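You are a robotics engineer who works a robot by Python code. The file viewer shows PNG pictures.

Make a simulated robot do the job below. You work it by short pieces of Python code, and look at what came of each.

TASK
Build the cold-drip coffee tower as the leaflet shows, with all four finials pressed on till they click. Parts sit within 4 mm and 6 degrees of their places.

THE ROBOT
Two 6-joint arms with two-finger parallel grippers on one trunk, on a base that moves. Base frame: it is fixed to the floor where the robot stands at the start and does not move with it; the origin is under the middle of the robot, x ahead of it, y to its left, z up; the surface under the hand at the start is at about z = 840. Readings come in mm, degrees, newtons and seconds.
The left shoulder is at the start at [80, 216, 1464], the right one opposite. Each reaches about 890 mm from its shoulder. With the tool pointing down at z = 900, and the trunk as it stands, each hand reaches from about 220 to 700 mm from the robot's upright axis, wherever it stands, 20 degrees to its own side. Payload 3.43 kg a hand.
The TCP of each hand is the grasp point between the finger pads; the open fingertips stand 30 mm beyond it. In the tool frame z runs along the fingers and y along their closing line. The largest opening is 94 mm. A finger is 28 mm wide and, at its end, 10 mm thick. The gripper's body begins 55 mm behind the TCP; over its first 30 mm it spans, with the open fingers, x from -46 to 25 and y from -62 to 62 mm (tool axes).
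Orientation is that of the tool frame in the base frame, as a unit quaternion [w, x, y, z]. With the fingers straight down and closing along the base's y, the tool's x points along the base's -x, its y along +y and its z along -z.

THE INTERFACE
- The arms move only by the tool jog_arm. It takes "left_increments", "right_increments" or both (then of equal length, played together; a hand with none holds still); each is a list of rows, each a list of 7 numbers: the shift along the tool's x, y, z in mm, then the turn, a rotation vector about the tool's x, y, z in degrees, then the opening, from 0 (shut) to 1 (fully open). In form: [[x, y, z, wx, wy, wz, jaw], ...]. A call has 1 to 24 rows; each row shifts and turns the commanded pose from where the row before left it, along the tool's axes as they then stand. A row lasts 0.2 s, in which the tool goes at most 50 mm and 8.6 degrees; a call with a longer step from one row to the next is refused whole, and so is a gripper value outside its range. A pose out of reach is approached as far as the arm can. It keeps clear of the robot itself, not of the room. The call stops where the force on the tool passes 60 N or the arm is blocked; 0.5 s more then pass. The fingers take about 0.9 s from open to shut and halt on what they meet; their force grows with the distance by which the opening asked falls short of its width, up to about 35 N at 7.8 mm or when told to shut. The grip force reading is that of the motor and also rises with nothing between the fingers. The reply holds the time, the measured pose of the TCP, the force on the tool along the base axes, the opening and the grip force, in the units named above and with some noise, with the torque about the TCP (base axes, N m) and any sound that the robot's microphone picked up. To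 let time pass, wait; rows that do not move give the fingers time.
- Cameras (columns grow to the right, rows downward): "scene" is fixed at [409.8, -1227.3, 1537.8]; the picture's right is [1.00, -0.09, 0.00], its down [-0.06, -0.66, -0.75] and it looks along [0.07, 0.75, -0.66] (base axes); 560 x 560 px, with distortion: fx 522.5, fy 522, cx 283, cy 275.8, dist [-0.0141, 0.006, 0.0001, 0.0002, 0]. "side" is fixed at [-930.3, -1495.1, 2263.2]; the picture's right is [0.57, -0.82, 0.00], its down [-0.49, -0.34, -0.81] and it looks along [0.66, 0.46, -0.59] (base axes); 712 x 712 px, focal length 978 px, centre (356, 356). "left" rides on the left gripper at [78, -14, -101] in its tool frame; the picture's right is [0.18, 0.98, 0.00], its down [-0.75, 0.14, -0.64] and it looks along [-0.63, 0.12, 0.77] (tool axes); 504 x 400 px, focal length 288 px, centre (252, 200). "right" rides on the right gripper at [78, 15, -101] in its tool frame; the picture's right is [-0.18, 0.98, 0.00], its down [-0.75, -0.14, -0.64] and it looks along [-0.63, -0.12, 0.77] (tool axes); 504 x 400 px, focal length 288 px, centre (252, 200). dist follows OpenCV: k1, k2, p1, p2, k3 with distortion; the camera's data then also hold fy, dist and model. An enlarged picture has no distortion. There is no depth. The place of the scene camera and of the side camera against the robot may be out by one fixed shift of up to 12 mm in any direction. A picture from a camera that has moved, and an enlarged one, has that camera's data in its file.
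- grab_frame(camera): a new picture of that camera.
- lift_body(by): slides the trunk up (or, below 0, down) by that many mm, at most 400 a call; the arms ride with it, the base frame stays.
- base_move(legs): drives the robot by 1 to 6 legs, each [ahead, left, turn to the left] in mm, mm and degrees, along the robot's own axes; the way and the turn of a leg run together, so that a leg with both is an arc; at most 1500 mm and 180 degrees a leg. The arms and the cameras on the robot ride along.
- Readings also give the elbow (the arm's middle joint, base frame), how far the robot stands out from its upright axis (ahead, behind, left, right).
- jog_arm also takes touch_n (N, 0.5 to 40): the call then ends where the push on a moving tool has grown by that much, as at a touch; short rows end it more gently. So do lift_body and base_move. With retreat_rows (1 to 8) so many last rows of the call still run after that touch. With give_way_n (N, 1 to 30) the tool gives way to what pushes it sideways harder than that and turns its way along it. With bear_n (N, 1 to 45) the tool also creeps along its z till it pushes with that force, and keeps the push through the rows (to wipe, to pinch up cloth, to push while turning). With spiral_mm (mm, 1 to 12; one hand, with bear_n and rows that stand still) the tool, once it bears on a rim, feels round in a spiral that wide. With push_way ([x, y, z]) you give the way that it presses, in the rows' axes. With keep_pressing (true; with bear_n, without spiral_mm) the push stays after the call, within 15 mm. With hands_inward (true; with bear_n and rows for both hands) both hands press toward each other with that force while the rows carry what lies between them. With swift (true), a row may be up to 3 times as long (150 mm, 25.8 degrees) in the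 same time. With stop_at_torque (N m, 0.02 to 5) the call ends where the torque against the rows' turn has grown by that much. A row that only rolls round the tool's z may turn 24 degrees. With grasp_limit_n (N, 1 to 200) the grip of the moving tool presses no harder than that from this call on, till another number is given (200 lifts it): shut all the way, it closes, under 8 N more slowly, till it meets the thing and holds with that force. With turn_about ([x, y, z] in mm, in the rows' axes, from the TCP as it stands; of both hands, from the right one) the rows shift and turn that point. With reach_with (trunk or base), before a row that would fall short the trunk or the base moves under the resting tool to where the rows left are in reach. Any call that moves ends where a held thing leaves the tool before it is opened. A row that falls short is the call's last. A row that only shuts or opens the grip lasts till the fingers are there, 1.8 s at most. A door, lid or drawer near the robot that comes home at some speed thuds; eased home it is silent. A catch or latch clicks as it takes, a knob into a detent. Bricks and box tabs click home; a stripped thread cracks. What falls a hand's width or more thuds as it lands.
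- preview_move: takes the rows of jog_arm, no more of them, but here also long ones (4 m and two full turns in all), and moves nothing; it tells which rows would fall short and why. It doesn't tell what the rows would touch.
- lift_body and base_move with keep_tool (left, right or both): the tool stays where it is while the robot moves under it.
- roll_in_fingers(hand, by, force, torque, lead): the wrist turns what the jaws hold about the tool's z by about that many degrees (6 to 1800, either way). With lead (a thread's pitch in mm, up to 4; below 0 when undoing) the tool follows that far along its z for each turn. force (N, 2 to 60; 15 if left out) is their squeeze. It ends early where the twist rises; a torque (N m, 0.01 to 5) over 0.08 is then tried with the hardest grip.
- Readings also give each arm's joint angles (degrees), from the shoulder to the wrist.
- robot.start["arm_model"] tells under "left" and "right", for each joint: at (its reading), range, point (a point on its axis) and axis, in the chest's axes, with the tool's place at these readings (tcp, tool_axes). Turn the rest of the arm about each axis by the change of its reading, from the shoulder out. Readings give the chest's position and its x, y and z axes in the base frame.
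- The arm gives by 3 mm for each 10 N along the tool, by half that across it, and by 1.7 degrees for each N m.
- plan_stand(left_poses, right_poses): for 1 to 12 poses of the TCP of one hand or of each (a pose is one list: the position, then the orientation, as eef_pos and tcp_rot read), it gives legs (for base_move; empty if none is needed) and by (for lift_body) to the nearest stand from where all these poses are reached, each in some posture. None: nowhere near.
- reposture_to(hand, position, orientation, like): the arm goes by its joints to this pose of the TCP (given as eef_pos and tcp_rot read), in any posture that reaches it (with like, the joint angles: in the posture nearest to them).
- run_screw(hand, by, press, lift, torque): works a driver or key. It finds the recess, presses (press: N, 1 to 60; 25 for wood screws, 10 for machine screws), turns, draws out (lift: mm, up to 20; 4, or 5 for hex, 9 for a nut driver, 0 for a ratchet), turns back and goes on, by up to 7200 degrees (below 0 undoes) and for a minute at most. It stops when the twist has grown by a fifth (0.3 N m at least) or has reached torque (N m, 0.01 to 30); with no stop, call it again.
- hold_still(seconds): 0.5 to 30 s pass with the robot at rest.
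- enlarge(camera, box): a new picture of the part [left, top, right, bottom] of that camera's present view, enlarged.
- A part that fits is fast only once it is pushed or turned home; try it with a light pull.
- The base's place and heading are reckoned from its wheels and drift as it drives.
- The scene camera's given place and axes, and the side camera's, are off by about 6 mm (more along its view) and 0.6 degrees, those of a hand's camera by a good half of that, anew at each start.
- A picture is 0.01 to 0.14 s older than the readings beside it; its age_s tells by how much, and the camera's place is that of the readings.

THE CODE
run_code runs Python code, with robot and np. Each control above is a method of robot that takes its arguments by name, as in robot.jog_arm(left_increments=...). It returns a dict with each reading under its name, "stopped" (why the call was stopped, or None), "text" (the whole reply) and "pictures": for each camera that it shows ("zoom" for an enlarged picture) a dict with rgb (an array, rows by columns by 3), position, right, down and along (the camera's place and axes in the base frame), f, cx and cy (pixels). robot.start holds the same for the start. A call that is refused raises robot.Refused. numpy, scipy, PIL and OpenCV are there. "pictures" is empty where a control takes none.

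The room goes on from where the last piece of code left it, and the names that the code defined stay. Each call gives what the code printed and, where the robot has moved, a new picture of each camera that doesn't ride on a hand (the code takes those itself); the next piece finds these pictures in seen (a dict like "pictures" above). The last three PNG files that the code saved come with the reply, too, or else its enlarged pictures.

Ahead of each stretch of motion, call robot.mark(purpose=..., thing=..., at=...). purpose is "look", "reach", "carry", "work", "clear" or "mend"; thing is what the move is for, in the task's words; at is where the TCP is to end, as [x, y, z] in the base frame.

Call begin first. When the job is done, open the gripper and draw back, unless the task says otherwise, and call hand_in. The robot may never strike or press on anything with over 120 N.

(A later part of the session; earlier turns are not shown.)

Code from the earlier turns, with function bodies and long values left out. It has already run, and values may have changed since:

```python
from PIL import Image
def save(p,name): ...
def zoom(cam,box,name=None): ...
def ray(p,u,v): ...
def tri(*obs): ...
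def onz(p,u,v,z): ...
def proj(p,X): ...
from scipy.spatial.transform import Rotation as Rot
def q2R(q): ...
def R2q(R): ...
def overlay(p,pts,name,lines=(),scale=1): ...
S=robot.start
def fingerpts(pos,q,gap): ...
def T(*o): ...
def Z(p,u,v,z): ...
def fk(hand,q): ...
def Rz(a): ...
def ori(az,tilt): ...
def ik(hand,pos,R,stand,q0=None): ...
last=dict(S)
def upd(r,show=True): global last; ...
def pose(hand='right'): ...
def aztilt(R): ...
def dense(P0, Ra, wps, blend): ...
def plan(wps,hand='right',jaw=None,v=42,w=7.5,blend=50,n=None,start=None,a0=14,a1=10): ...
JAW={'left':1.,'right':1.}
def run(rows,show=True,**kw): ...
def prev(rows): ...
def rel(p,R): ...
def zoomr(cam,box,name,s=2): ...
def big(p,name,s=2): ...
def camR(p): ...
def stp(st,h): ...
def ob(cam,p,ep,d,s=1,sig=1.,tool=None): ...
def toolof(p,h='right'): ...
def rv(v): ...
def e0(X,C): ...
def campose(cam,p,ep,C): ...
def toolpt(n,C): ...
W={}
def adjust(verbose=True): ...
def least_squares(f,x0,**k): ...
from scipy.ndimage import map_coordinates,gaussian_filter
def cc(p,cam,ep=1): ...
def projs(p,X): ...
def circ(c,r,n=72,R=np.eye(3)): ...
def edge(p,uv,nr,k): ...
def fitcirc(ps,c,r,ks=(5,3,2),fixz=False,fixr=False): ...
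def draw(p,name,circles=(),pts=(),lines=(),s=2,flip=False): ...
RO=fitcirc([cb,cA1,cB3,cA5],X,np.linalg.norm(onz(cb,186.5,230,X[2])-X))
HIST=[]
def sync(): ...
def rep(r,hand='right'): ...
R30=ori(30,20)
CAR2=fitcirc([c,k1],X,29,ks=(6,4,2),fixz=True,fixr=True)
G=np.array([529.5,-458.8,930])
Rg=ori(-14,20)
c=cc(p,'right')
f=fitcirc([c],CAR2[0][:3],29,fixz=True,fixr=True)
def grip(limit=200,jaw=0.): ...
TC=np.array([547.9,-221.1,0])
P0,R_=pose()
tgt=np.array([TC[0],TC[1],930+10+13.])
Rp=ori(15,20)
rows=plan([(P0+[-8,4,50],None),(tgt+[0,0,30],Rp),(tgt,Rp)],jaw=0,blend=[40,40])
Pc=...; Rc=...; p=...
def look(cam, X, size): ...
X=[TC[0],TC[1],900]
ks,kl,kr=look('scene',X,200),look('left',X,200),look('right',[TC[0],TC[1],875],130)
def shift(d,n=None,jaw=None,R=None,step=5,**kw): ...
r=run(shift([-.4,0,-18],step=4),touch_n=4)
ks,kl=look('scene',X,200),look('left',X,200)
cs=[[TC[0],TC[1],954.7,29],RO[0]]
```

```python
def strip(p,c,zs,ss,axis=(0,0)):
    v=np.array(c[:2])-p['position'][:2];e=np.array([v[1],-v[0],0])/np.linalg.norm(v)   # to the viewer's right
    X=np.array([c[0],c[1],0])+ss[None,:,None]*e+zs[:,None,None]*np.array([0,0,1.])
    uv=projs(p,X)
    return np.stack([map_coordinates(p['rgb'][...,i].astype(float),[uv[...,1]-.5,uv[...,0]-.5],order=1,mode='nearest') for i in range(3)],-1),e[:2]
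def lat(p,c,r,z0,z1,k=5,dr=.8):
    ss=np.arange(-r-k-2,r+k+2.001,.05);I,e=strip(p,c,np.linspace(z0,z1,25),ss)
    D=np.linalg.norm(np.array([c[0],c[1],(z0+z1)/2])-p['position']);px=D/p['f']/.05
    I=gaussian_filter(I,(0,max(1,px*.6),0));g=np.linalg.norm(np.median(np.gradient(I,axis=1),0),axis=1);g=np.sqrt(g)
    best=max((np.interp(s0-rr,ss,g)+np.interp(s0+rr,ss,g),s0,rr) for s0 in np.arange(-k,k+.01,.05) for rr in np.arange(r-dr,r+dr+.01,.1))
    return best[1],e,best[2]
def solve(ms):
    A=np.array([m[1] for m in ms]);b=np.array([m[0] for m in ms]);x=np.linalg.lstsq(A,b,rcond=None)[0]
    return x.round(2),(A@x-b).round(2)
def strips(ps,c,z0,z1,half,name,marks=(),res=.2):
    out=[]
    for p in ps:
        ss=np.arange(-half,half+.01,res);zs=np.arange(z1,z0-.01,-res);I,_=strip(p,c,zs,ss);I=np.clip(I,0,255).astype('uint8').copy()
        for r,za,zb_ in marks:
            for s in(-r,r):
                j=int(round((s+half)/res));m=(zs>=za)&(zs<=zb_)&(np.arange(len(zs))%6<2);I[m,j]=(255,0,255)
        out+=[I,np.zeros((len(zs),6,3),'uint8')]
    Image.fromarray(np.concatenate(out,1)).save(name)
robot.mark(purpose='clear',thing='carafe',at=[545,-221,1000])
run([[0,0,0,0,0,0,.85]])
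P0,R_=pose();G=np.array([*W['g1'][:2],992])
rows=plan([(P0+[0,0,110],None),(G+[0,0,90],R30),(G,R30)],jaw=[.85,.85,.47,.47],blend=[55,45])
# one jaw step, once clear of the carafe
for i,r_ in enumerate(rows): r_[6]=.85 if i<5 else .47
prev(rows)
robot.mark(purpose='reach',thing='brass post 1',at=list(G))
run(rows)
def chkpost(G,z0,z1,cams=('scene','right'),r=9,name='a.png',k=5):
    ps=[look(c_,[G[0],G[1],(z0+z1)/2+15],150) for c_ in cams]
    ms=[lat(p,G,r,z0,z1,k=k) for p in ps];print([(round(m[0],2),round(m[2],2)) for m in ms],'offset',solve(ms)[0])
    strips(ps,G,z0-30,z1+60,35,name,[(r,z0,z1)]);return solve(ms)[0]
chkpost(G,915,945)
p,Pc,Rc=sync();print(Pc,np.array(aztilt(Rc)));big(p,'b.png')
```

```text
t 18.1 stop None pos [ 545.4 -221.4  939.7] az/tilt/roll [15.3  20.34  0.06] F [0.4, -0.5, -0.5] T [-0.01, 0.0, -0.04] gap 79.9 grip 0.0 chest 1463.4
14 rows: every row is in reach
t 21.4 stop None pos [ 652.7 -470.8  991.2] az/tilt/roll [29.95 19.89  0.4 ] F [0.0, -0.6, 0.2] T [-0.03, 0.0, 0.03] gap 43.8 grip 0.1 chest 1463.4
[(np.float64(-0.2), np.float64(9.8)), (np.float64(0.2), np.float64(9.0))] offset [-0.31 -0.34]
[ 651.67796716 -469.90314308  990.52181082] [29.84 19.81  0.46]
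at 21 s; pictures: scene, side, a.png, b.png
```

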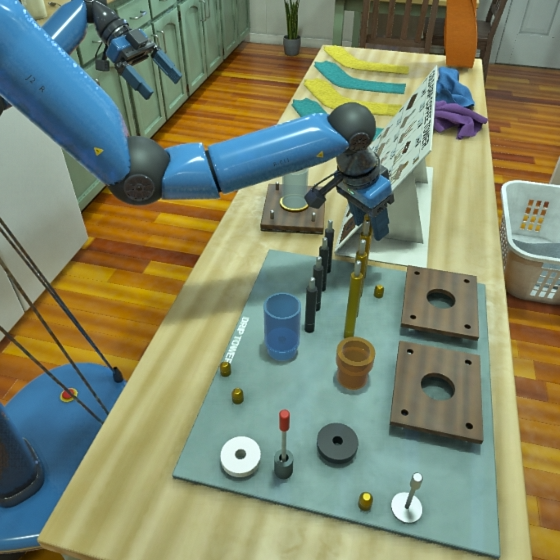

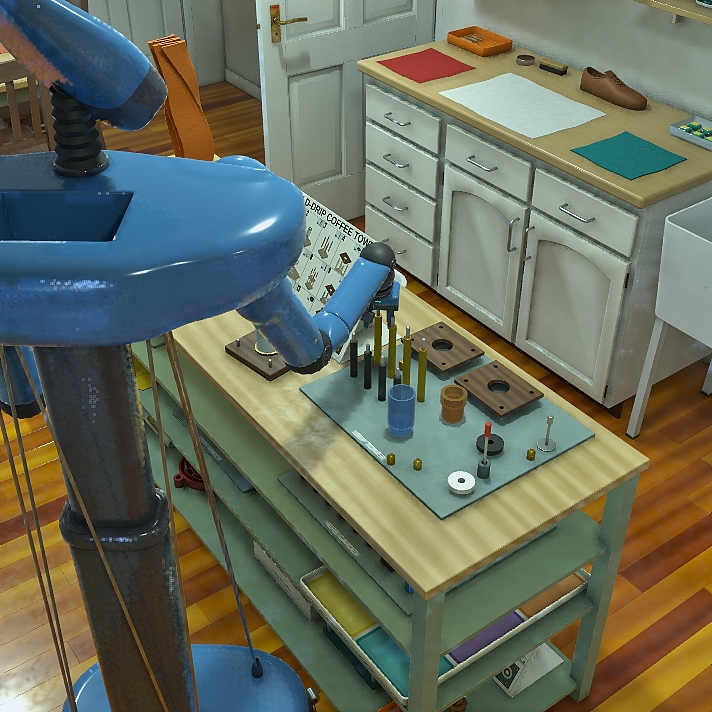

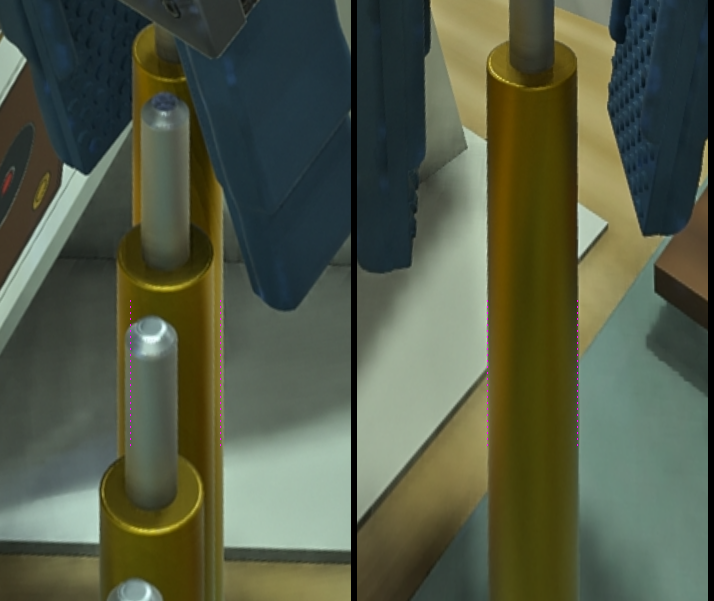

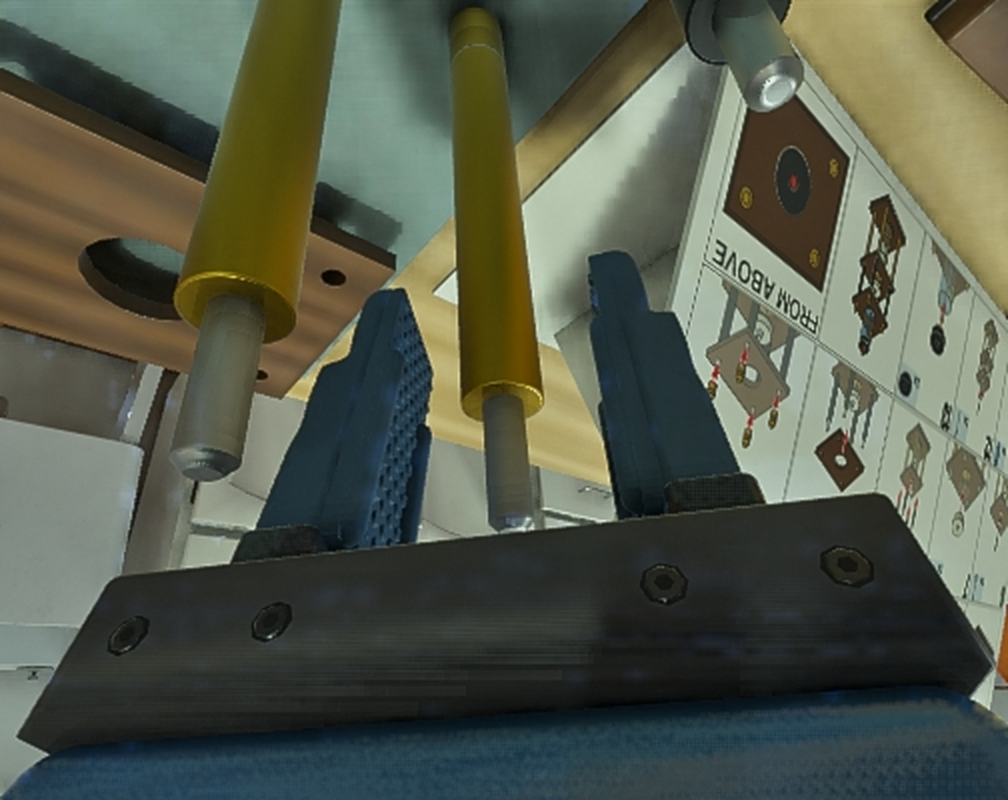

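```python
def sync():
    p=robot.grab_frame(camera='right')['pictures']['right'];Pc,Rc=toolof(p);Pm,Rm=pose()
    if not last.get('synced')==last['time']:
        HIST.append((Pm,Rm,p['position'],camR(p)))
        Ra=Rot.from_matrix([Rc,Rm]).mean().as_matrix()
        last['right_eef_pos']=list(((Pc+Pm)/2).round(2));last['right_tcp_rot']=R2q(Ra);last['synced']=last['time']
    return p
def carry_post(pin,zpin,zclear,Rp,name,hov=6,via=()):
    sync();P0,R_=pose();L=P0[2]-849.8
    tgt=np.array([pin[0],pin[1],zpin+hov+L]);zt=max(zclear+L,tgt[2]+35)
    rows=plan([([P0[0],P0[1],zt+12],None)]+list(via)+[([tgt[0],tgt[1],zt+12],Rp),(tgt,Rp)],jaw=0,blend=[40]*(2+len(via)))
    t=prev(rows)
    if 'every row' not in t: return None
    robot.mark(purpose='carry',thing=name,at=[float(pin[0]),float(pin[1]),float(tgt[2]-hov-20)])
    run(rows);sync();return L
def align(pin,zpin,L,rp=4.4,r=9,cams=('scene','left','right'),name='a.png',pinlen=12):
    P,R_=pose();zb_=P[2]-L
    ps=[look(c_,[pin[0],pin[1],zpin+25],130) for c_ in cams]
    mp=[lat(p,pin,rp,zpin-pinlen,zpin-4,k=3,dr=.4) for p in ps]
    mb=[lat(p,pin,r,zb_+(22 if c_=='right' else 8),zb_+(45 if c_=='right' else 28),k=6) for p,c_ in zip(ps,cams)]
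    mt=[lat(p,pin,r,zb_+50,zb_+65,k=6) for p in ps]
    print('pin',[(round(float(m[0]),2),round(float(m[2]),1)) for m in mp],'post',[(round(float(m[0]),2),round(float(m[2]),1)) for m in mb],'upper',[round(float(m[0]),2) for m in mt])
    d,e=solve([(b[0]-a[0],a[1]) for a,b in zip(mp,mb)]);print('post minus pin',d,'resid',e,'tcp minus pin',(P[:2]-pin[:2]).round(2))
    strips(ps,pin,zpin-28,zpin+75,28,name,[(rp,zpin-pinlen,zpin-4),(r,zb_,zb_+65)],res=.16);return d
robot.mark(purpose='reach',thing='brass post 1',at=list(G))
grip(200)
if 15<last['right_finger_gap']<20:
    L=carry_post(W['FL'],879.6,988,R30,'brass post 1')
    if L: print(L);d=align(W['FL'],879.6,L)
```

```text
t 22.7 stop None pos [ 652.7 -470.6  991.6] az/tilt/roll [29.84 20.    0.39] F [-0.4, -0.7, 1.0] T [-0.05, 0.05, -0.02] gap 17.1 grip 35.3 chest 1463.4
17 rows: every row is in reach
t 26.7 stop None pos [ 606.1 -169.8 1027.6] az/tilt/roll [29.77 20.23 -0.13] F [-0.2, -0.4, -1.4] T [0.0, -0.02, 0.01] gap 17.1 grip 35.2 chest 1463.4
141.46000000000004
pin [(-0.0, 4.3), (1.15, 4.5), (0.25, 4.4)] post [(2.15, 8.9), (-0.35, 9.4), (0.5, 8.8)] upper [1.8, 0.2, 0.35]
post minus pin [2.31 0.65] resid [ 0.01  0.01 -0.02] tcp minus pin [1.8  0.84]
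at 27 s; pictures: scene, side, a.png
```

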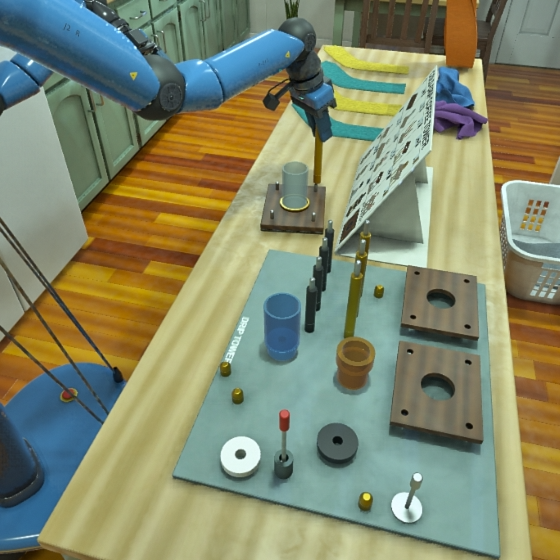

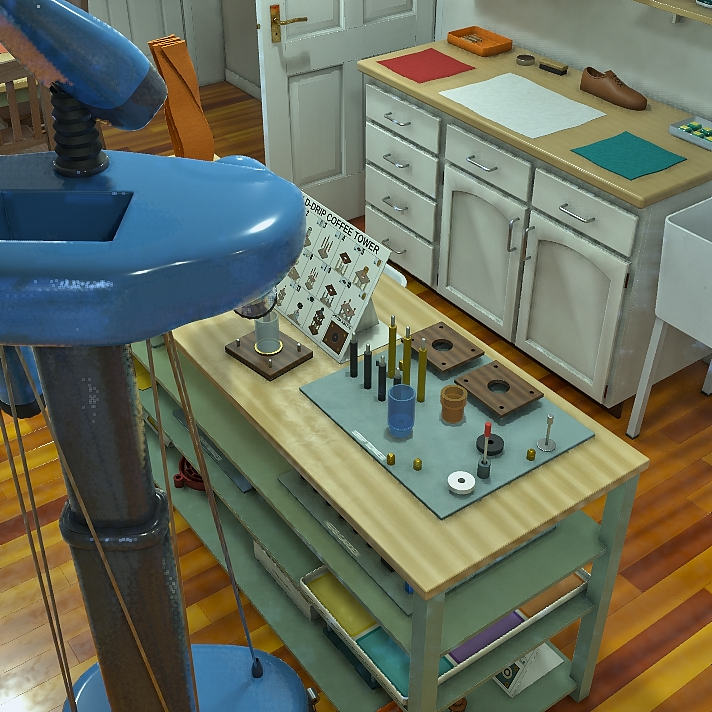

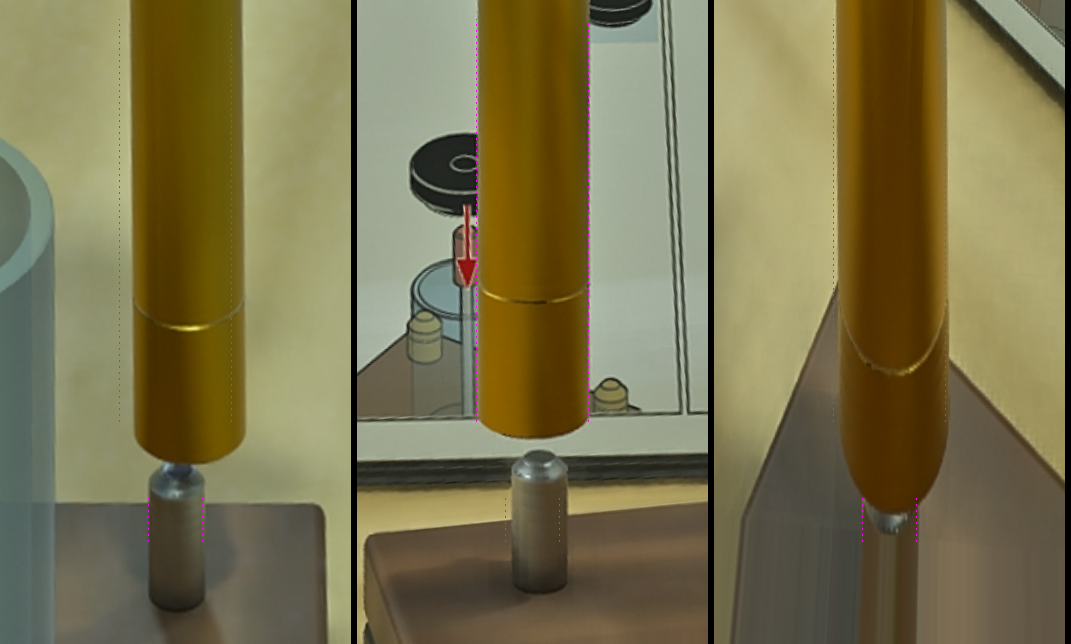

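```python
upd(robot.hold_still(seconds=1.0));sync();print(pose()[0]);print(last['chest position'],last['chest axes'],last['right_joint angles'])
d=align(W['FL'],879.6,L)
```

```text
t 27.7 stop None pos [ 606.1 -169.6 1027.7] az/tilt/roll [29.77 20.23 -0.13] F [0.1, -0.5, -0.7] T [0.03, 0.01, 0.01] gap 17.1 grip 35.0 chest 1463.4
[ 605.87 -169.31 1028.12]
[-96.0, -438.5, 1463.4] [[0.8352, 0.55, -0.0004], [-0.55, 0.8352, 0.0], [0.0003, 0.0003, 1.0]] [-5.9, 41.2, 0.0, 56.4, -3.4, -77.7, 9.6]
pin [(0.25, 4.5), (1.05, 4.4), (0.1, 4.4)] post [(2.05, 8.9), (-0.5, 9.4), (0.25, 8.8)] upper [1.7, -0.0, 0.1]
post minus pin [2.03 0.73] resid [ 0.07  0.09 -0.1 ] tcp minus pin [1.8  1.08]
at 28 s; pictures: scene, side, a.png
```

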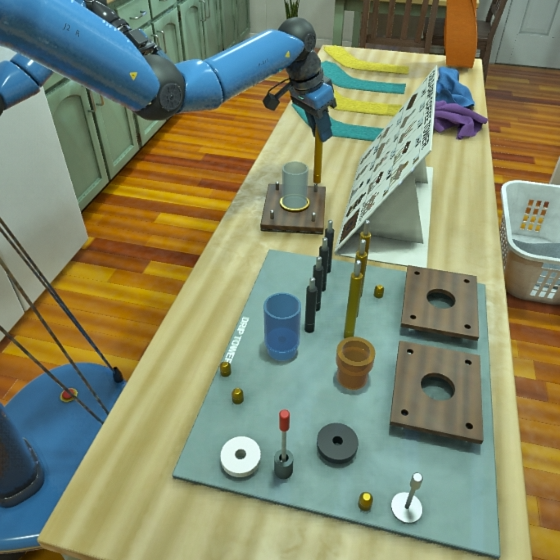

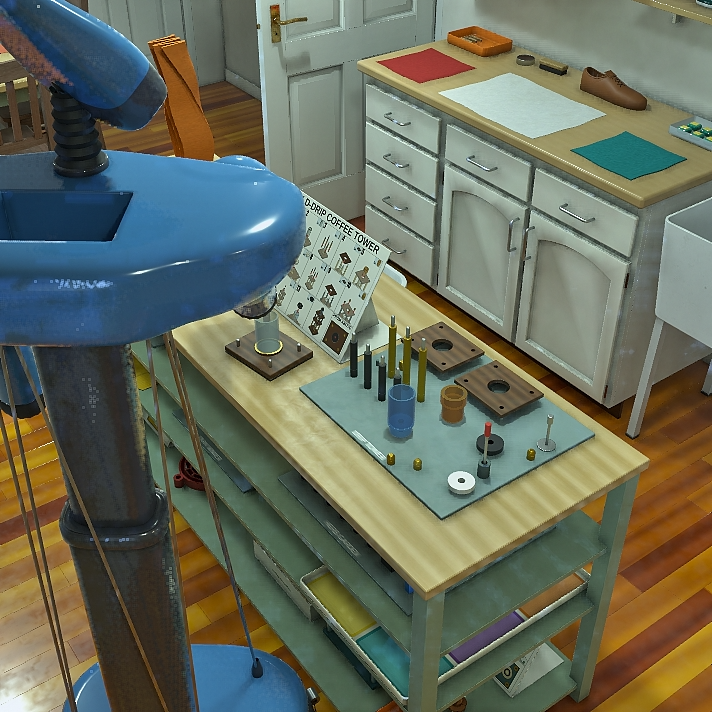

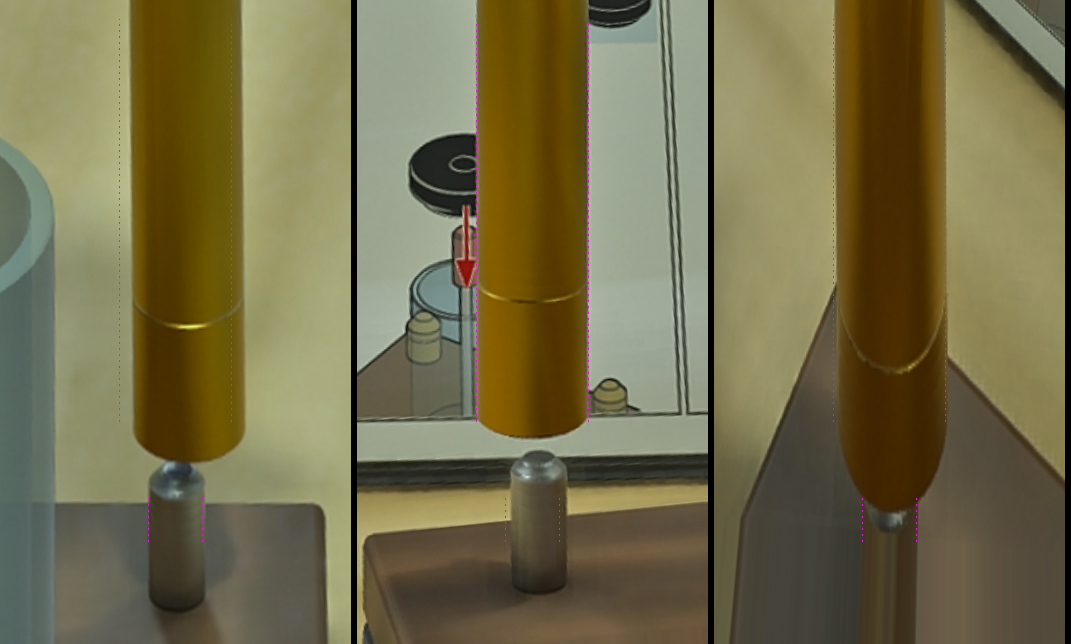

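```python
run(shift([-2.1,-.7,-4],n=2));sync()
d=align(W['FL'],879.6,L)
```

```text
t 28.3 stop None pos [ 602.7 -170.5 1023.2] az/tilt/roll [29.77 20.23 -0.13] F [-0.2, 0.2, -1.0] T [0.01, -0.03, 0.0] gap 17.1 grip 35.3 chest 1463.4
pin [(0.05, 4.3), (1.1, 4.5), (-2.8, 4.7)] post [(-0.0, 8.9), (1.25, 8.8), (0.3, 9.0)] upper [-0.35, 1.15, 0.15]
post minus pin [ 0.61 -1.67] resid [ 0.94  1.16 -1.32] tcp minus pin [-0.92  0.23]
at 28 s; pictures: scene, side, a.png
```

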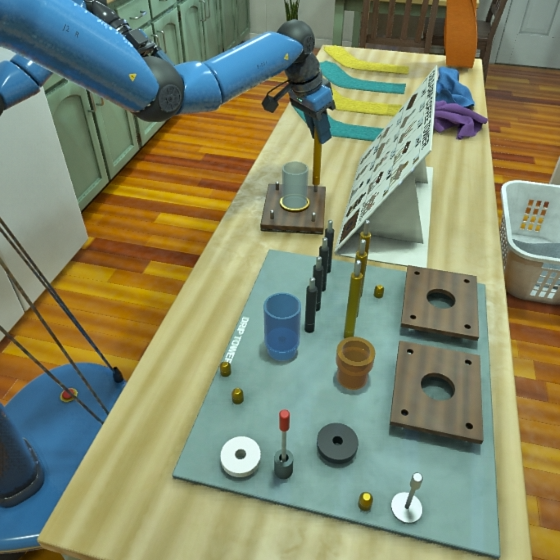

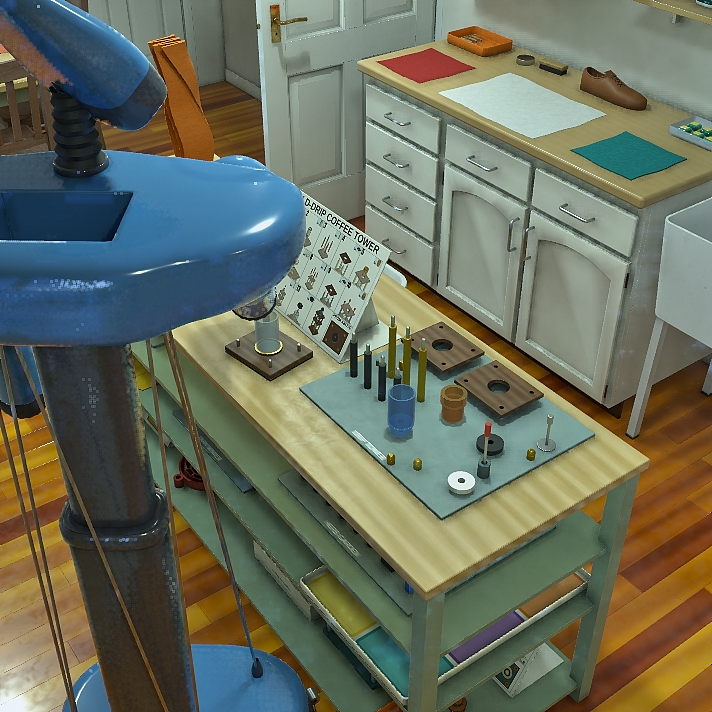

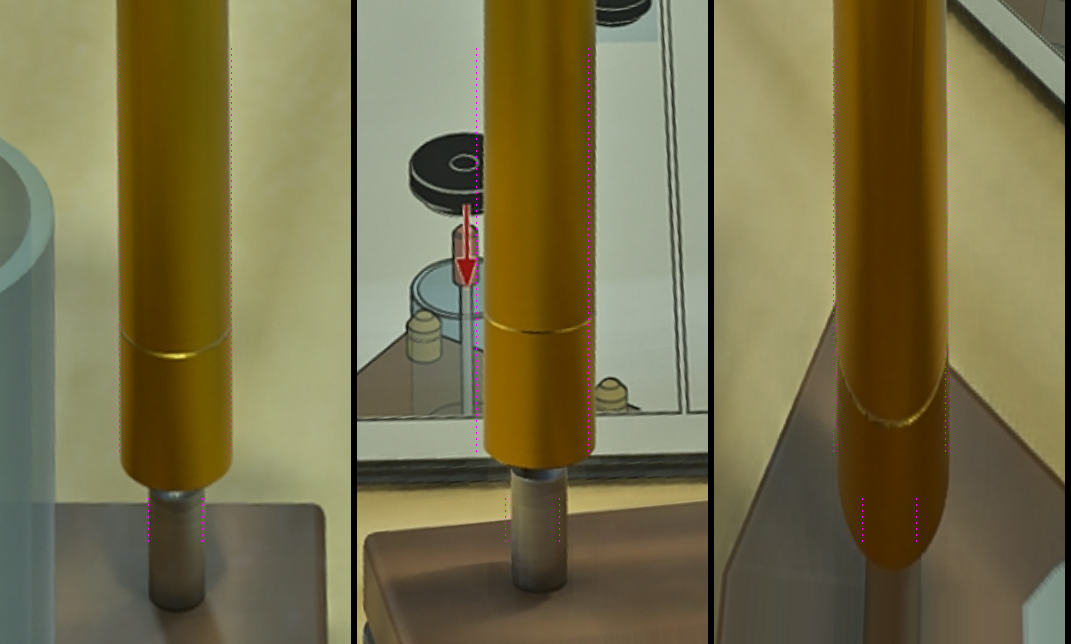

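```python
r=run(shift([0,0,-26],step=4.5),touch_n=6);sync();print(pose()[0],pose()[0][2]-L)
def seat(pin,z,name='a.png',cams=('scene','left')):
    ps=[look(c_,[pin[0],pin[1],z+35],130) for c_ in cams];strips(ps,pin,z-15,z+75,28,name,[(9,z,z+65)],res=.16);return ps
seat(W['FL'],859.5);
```

```text
t 30.3 stop stopped in row 6 (right hand): the force on the tool changed by as much as was asked; the commanded pose now lies on the row's line, as far along as the tool got pos [ 603.2 -170.2 1002.3] az/tilt/roll [29.88 20.23 -0.15] F [0.5, -0.9, 0.9] T [0.03, -0.07, 0.02] gap 17.1 grip 35.4 chest 1463.4
   ["stopped in row 6 (right hand): the force on the tool changed by as much as was asked; the commanded pose now lies on the row's line, as far along as the tool got"]
[ 602.94 -170.37 1001.93] 860.4699999999999
at 30 s; pictures: scene, side, a.png
```

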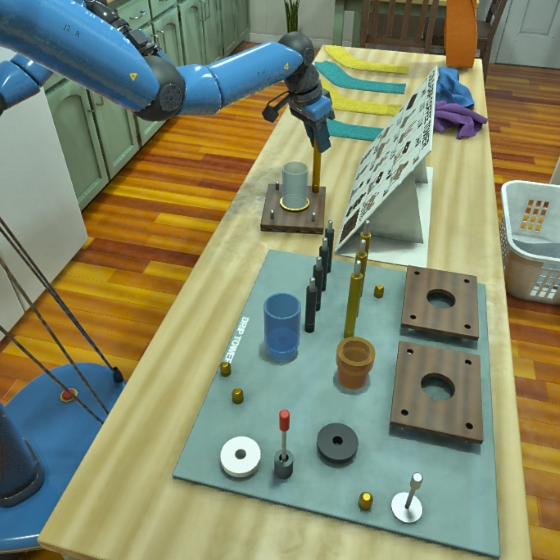

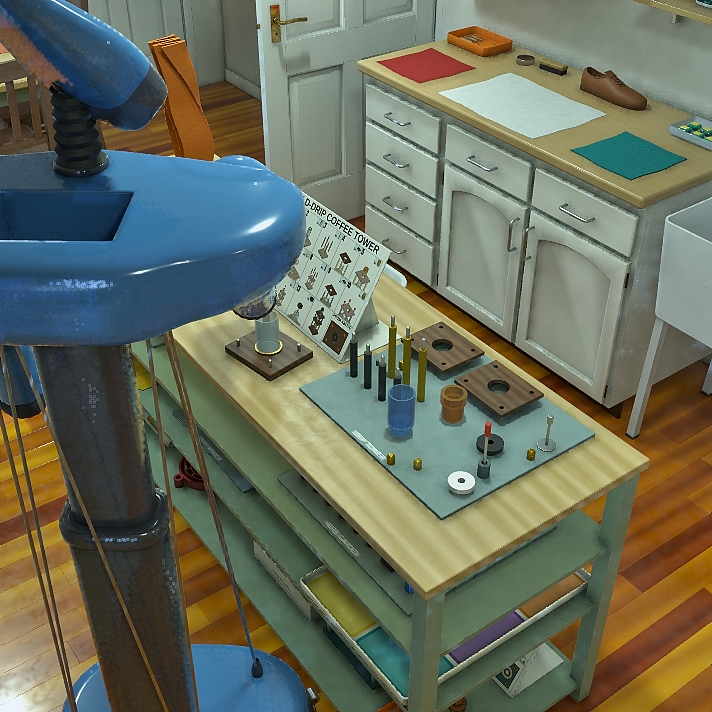

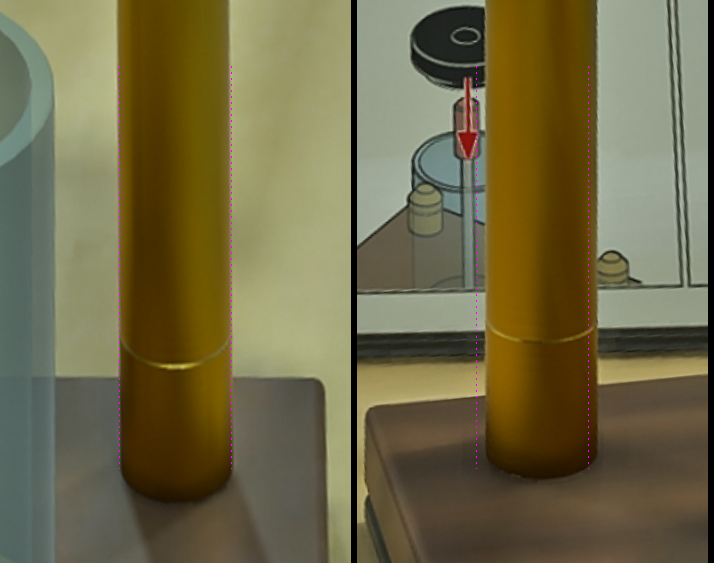

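```python
def go_next(G,Rg,ztop,jaw_rel,jaw_next,name,prevname,via=(),zarr=None,blend=45,switch=None,out=(0,0)):
    P0,R_=pose()
    robot.mark(purpose='clear',thing=prevname,at=[float(P0[0]),float(P0[1]),float(ztop)])
    run([[0,0,0,0,0,0,jaw_rel]]);sync();P0,R_=pose()
    za=ztop if zarr is None else zarr
    rows=plan([([P0[0]+out[0],P0[1]+out[1],ztop],None)]+list(via)+[([G[0],G[1],za],Rg),(G,Rg)],jaw=jaw_rel,blend=blend)
    for i,r_ in enumerate(rows): r_[6]=jaw_rel if i<(switch or 5) else jaw_next
    if 'every row' not in prev(rows): return False
    robot.mark(purpose='reach',thing=name,at=[float(x) for x in G])
    run(rows);sync();return True
def tipoff(pin,ztop,rp=4.4,cams=('scene','left'),name='c.png'):
    ps=[look(c_,[pin[0],pin[1],ztop-20],120) for c_ in cams]
    ms=[lat(p,pin,rp,ztop-16,ztop-5,k=6,dr=.4) for p in ps];print('tip',[(round(float(m[0]),2),round(float(m[2]),1)) for m in ms],solve(ms)[0])
    strips(ps,pin,ztop-50,ztop+10,22,name,[(rp,ztop-16,ztop-4)],res=.16);return ms
G=np.array([*W['g2'][:2],992])
go_next(G,R30,1095,.47,.47,'brass post 2','brass post 1',blend=35)
chkpost(G,915,945,cams=('side','right'))
tipoff(W['FL'],1033);
```

```text
t 31.1 stop None pos [ 603.5 -172.  1001.5] az/tilt/roll [29.77 20.34 -0.16] F [0.2, 0.4, 0.7] T [0.0, -0.05, -0.01] gap 44.4 grip 0.0 chest 1463.4
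16 rows: every row is in reach
t 35.1 stop None pos [ 634.7 -524.3  992.8] az/tilt/roll [30.48 19.79 -0.14] F [0.1, 0.7, -0.3] T [-0.03, 0.0, -0.01] gap 44.4 grip 0.0 chest 1463.4
[(np.float64(0.65), np.float64(8.9)), (np.float64(1.55), np.float64(9.0))] offset [-4.58 -3.62]
tip [(-0.25, 4.4), (1.15, 4.5)] [-0.44 -1.06]
at 35 s; pictures: scene, side, a.png, c.png
```

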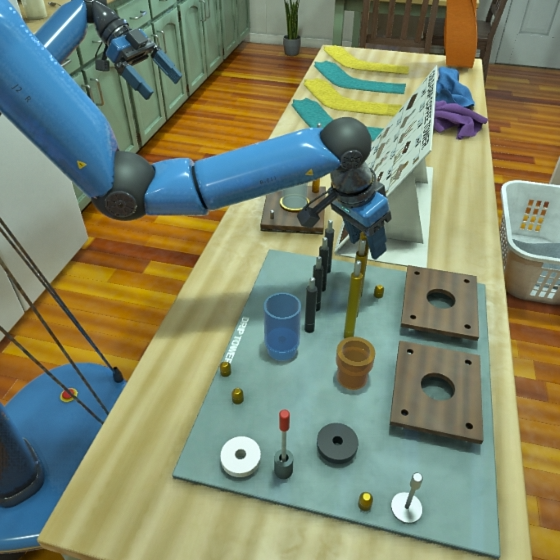

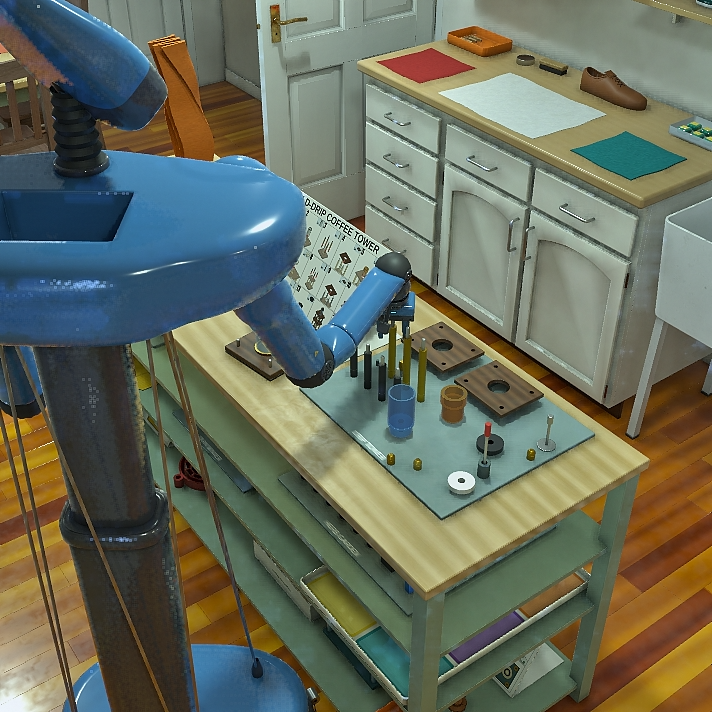

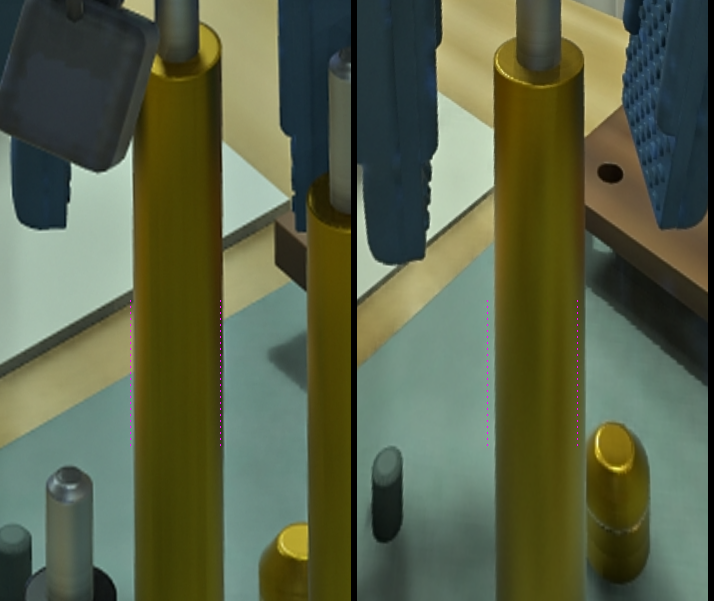

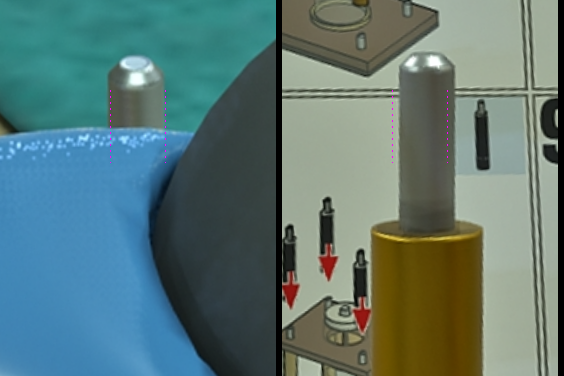

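```python
def align(pin,zpin,L,rp=4.4,r=9,cams=('scene','left','right'),name='a.png',pinlen=12,use=(0,1)):
    P,R_=pose();zb_=P[2]-L
    ps=[look(c_,[pin[0],pin[1],zpin+25],130) for c_ in cams]
    mp=[lat(p,pin,rp,zpin-pinlen,zpin-4,k=3,dr=.3) for p in ps]
    mb=[lat(p,pin,r,zb_+(22 if c_=='right' else 8),zb_+(45 if c_=='right' else 28),k=6,dr=.3) for p,c_ in zip(ps,cams)]
    mt=[lat(p,pin,r,zb_+42,zb_+58,k=6,dr=.3) for p in ps]
    print('pin',[(round(float(m[0]),2),round(float(m[2]),1)) for m in mp],'post',[(round(float(m[0]),2),round(float(m[2]),1)) for m in mb],'upper',[round(float(m[0]),2) for m in mt])
    d,e=solve([(mb[i][0]-mp[i][0],mp[i][1]) for i in use]);print('post minus pin',d,'predicts',[round(float(d@m[1]),2) for m in mp],'tcp minus pin',(P[:2]-pin[:2]).round(2))
    strips(ps,pin,zpin-28,zpin+75,28,name,[(rp,zpin-pinlen,zpin-4),(r,zb_,zb_+65)],res=.16);return d
robot.mark(purpose='reach',thing='brass post 2',at=list(G))
grip(200)
if 15<last['right_finger_gap']<20:
    L=carry_post(W['NL'],879.6,988,R30,'brass post 2',hov=7)
    if L: print(L);d=align(W['NL'],879.6,L)
```

```text
t 36.8 stop None pos [ 635.4 -524.2  992.9] az/tilt/roll [30.48 19.79 -0.14] F [-0.6, 0.5, 0.4] T [-0.02, -0.02, -0.01] gap 17.2 grip 34.8 chest 1463.4
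19 rows: every row is in reach
t 41.0 stop None pos [ 513.3 -150.8 1031.2] az/tilt/roll [29.94 20.    0.38] F [0.6, -0.5, -0.7] T [0.0, 0.03, 0.01] gap 17.2 grip 34.8 chest 1463.4
143.49
pin [(0.25, 4.4), (0.9, 4.5), (0.5, 4.5)] post [(0.05, 8.9), (-2.65, 9.0), (-3.0, 8.9)] upper [-0.0, -2.35, -2.85]
post minus pin [0.14 3.86] predicts [-0.2, -3.55, -3.57] tcp minus pin [0.09 2.97]
at 41 s; pictures: scene, side, a.png
```

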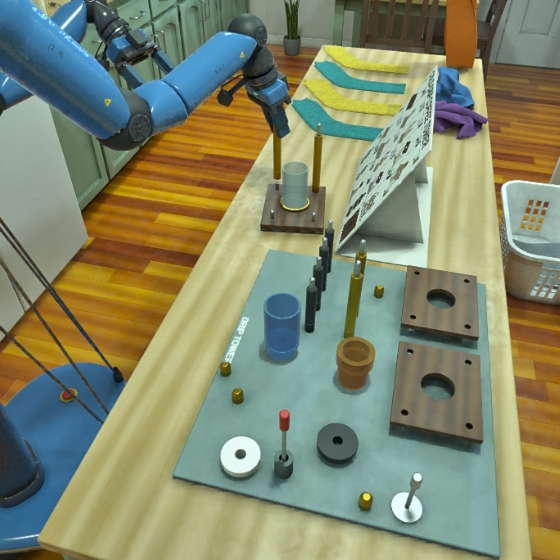

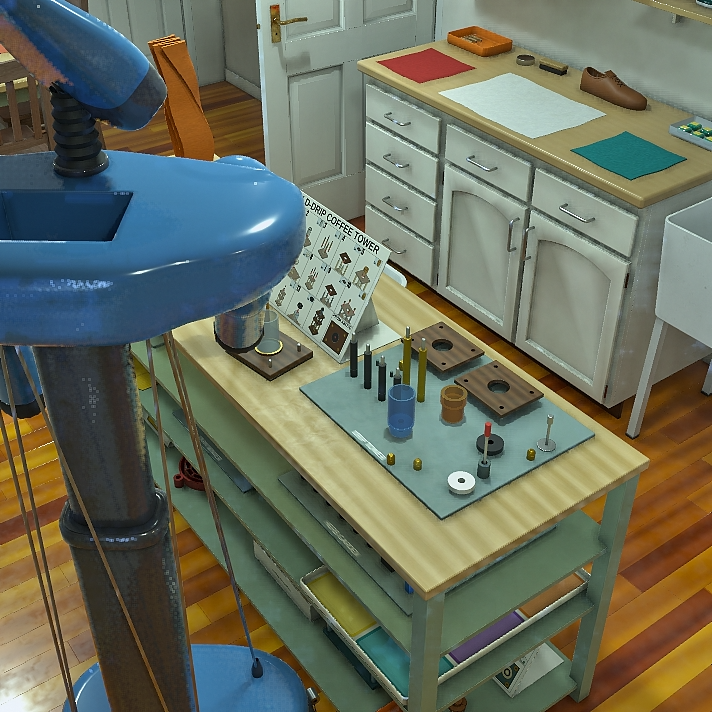

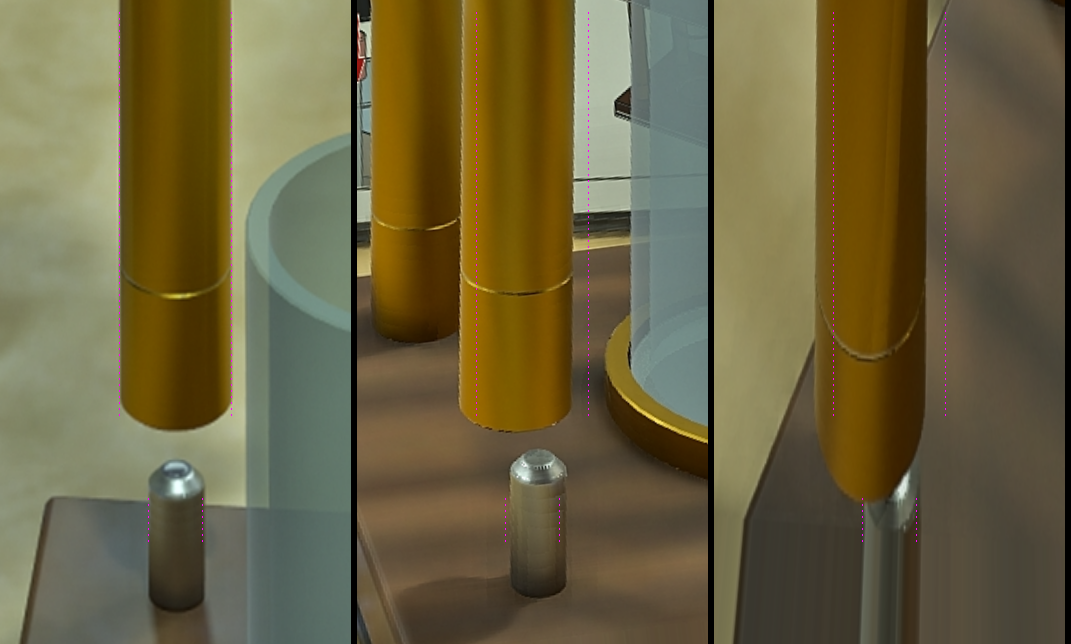

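```python
CMD=[pose()[0]-[0,1,0],pose()[1]]
def integ(rows):
    P,R=CMD
    for r_ in rows: P=P+R@np.array(r_[:3]);R=R@rv(r_[3:6])
    return P,R
def run(rows,show=True,**kw):
    for i in range(0,len(rows),24):
        part=rows[i:i+24];Pp,Rp_=integ(part)
        r=upd(robot.jog_arm(right_increments=part,**kw),False)
        JAW['right']=part[-1][6];sync();Pm,Rm=pose()
        if r['stopped'] or 'bear_n' in kw or 'give_way_n' in kw:
            CMD[0]=np.array([*(Pp[:2]*.5+Pm[:2]*.5),Pm[2]]) if np.linalg.norm((Pp-Pm)[:2])<3 else Pm
            CMD[1]=Rp_ if Rot.from_matrix(Rp_.T@Rm).magnitude()<.02 else Rm
        else:
            g=.25 if np.linalg.norm(Pm-Pp)<5 else 1
            CMD[0]=Pp+g*(Pm-Pp);CMD[1]=Rp_@rv(g*np.degrees(Rot.from_matrix(Rp_.T@Rm).as_rotvec()))
        if show: rep(r);print('   meas-cmd',(Pm-Pp).round(1))
        if r['stopped']: break
    return r
_plan=plan
def plan(wps,**k):
    k.setdefault('start',(CMD[0],CMD[1]));return _plan(wps,**k)
def shift(d,n=None,jaw=None,step=5):
    d=np.array(d,float);n=n or max(1,int(np.ceil(np.linalg.norm(d)/step)));j=JAW['right'] if jaw is None else jaw
    return [[*map(float,(CMD[1].T@d/n).round(3)),0,0,0,j] for _ in range(n)]
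def insert(d,zend,touch=6,first=3,extra=3.5):
    dz=pose()[0][2]-zend+extra
    return run(shift([-d[0],-d[1],-first],n=2)+shift([0,0,-(dz-first)],step=4.5),touch_n=touch)
insert(d,859.5+L);print('foot z',pose()[0][2]-L)
seat(W['NL'],859.5);
```

```text
t 43.1 stop None pos [ 514.1  -154.41 1003.19] az/tilt/roll [29.86 19.74  0.37] F [-2.7, -0.9, 3.9] T [-0.09, 0.27, 0.02] gap 17.2 grip 35.1 chest 1464.2
   meas-cmd [0.7 1.3 3.7]
foot z 859.7
at 43 s; pictures: scene, side, a.png
```

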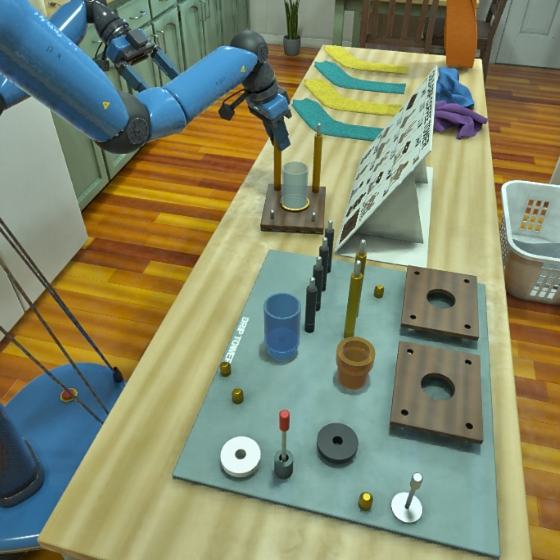

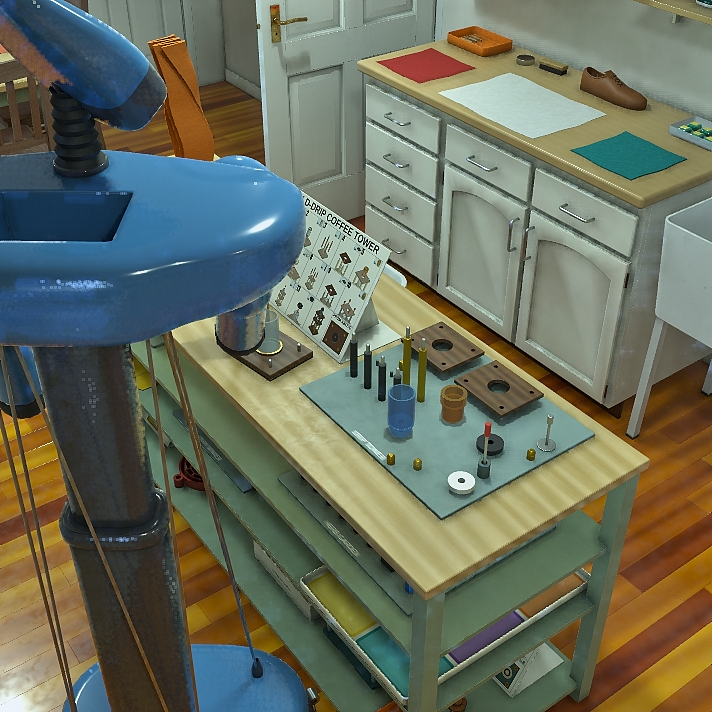

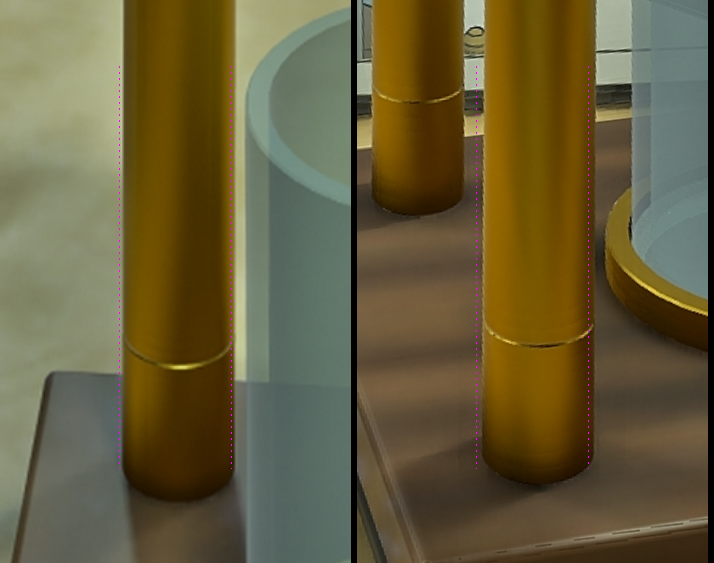

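```python
G=np.array([*W['g3'][:2],992])
go_next(G,R30,1095,.47,.47,'brass post 3','brass post 2',blend=35)
def chkpost(G,z0,z1,cams=('right',),r=9,name='a.png',k=6):
    ps=[look(c_,[G[0],G[1],(z0+z1)/2+15],150) for c_ in cams]
    ms=[lat(p,G,r,z0,z1,k=k,dr=1.5) for p in ps];print('post lateral, radius',[(round(float(m[0]),2),round(float(m[2]),2)) for m in ms],'hand lateral',[round(float((pose()[0]-G)[:2]@m[1]),2) for m in ms])
    strips(ps,G,z0-30,z1+70,35,name,[(r,z0,z1)],res=.25);return ms
ms=chkpost(G,915,945)
tipoff(W['NL'],1033);
```

```text
t 44.8 stop None pos [ 514.42 -154.09 1002.84] az/tilt/roll [29.85 19.71  0.37] F [0.8, -0.4, -0.2] T [0.01, 0.0, 0.0] gap 44.2 grip 0.0 chest 1463.1
   meas-cmd [0.8 1.3 2.4]
18 rows: every row is in reach
t 49.1 stop None pos [ 615.22 -575.57  989.82] az/tilt/roll [29.93 19.94  0.12] F [1.0, 0.3, -0.3] T [-0.01, 0.0, -0.02] gap 44.2 grip 0.1 chest 1463.1
   meas-cmd [-0.1 -1.3 -2.2]
post lateral, radius [(0.75, 9.1)] hand lateral [1.21]
tip [(-0.05, 4.4), (0.6, 4.5)] [-0.11 -0.61]
at 49 s; pictures: scene, side, a.png, c.png
```

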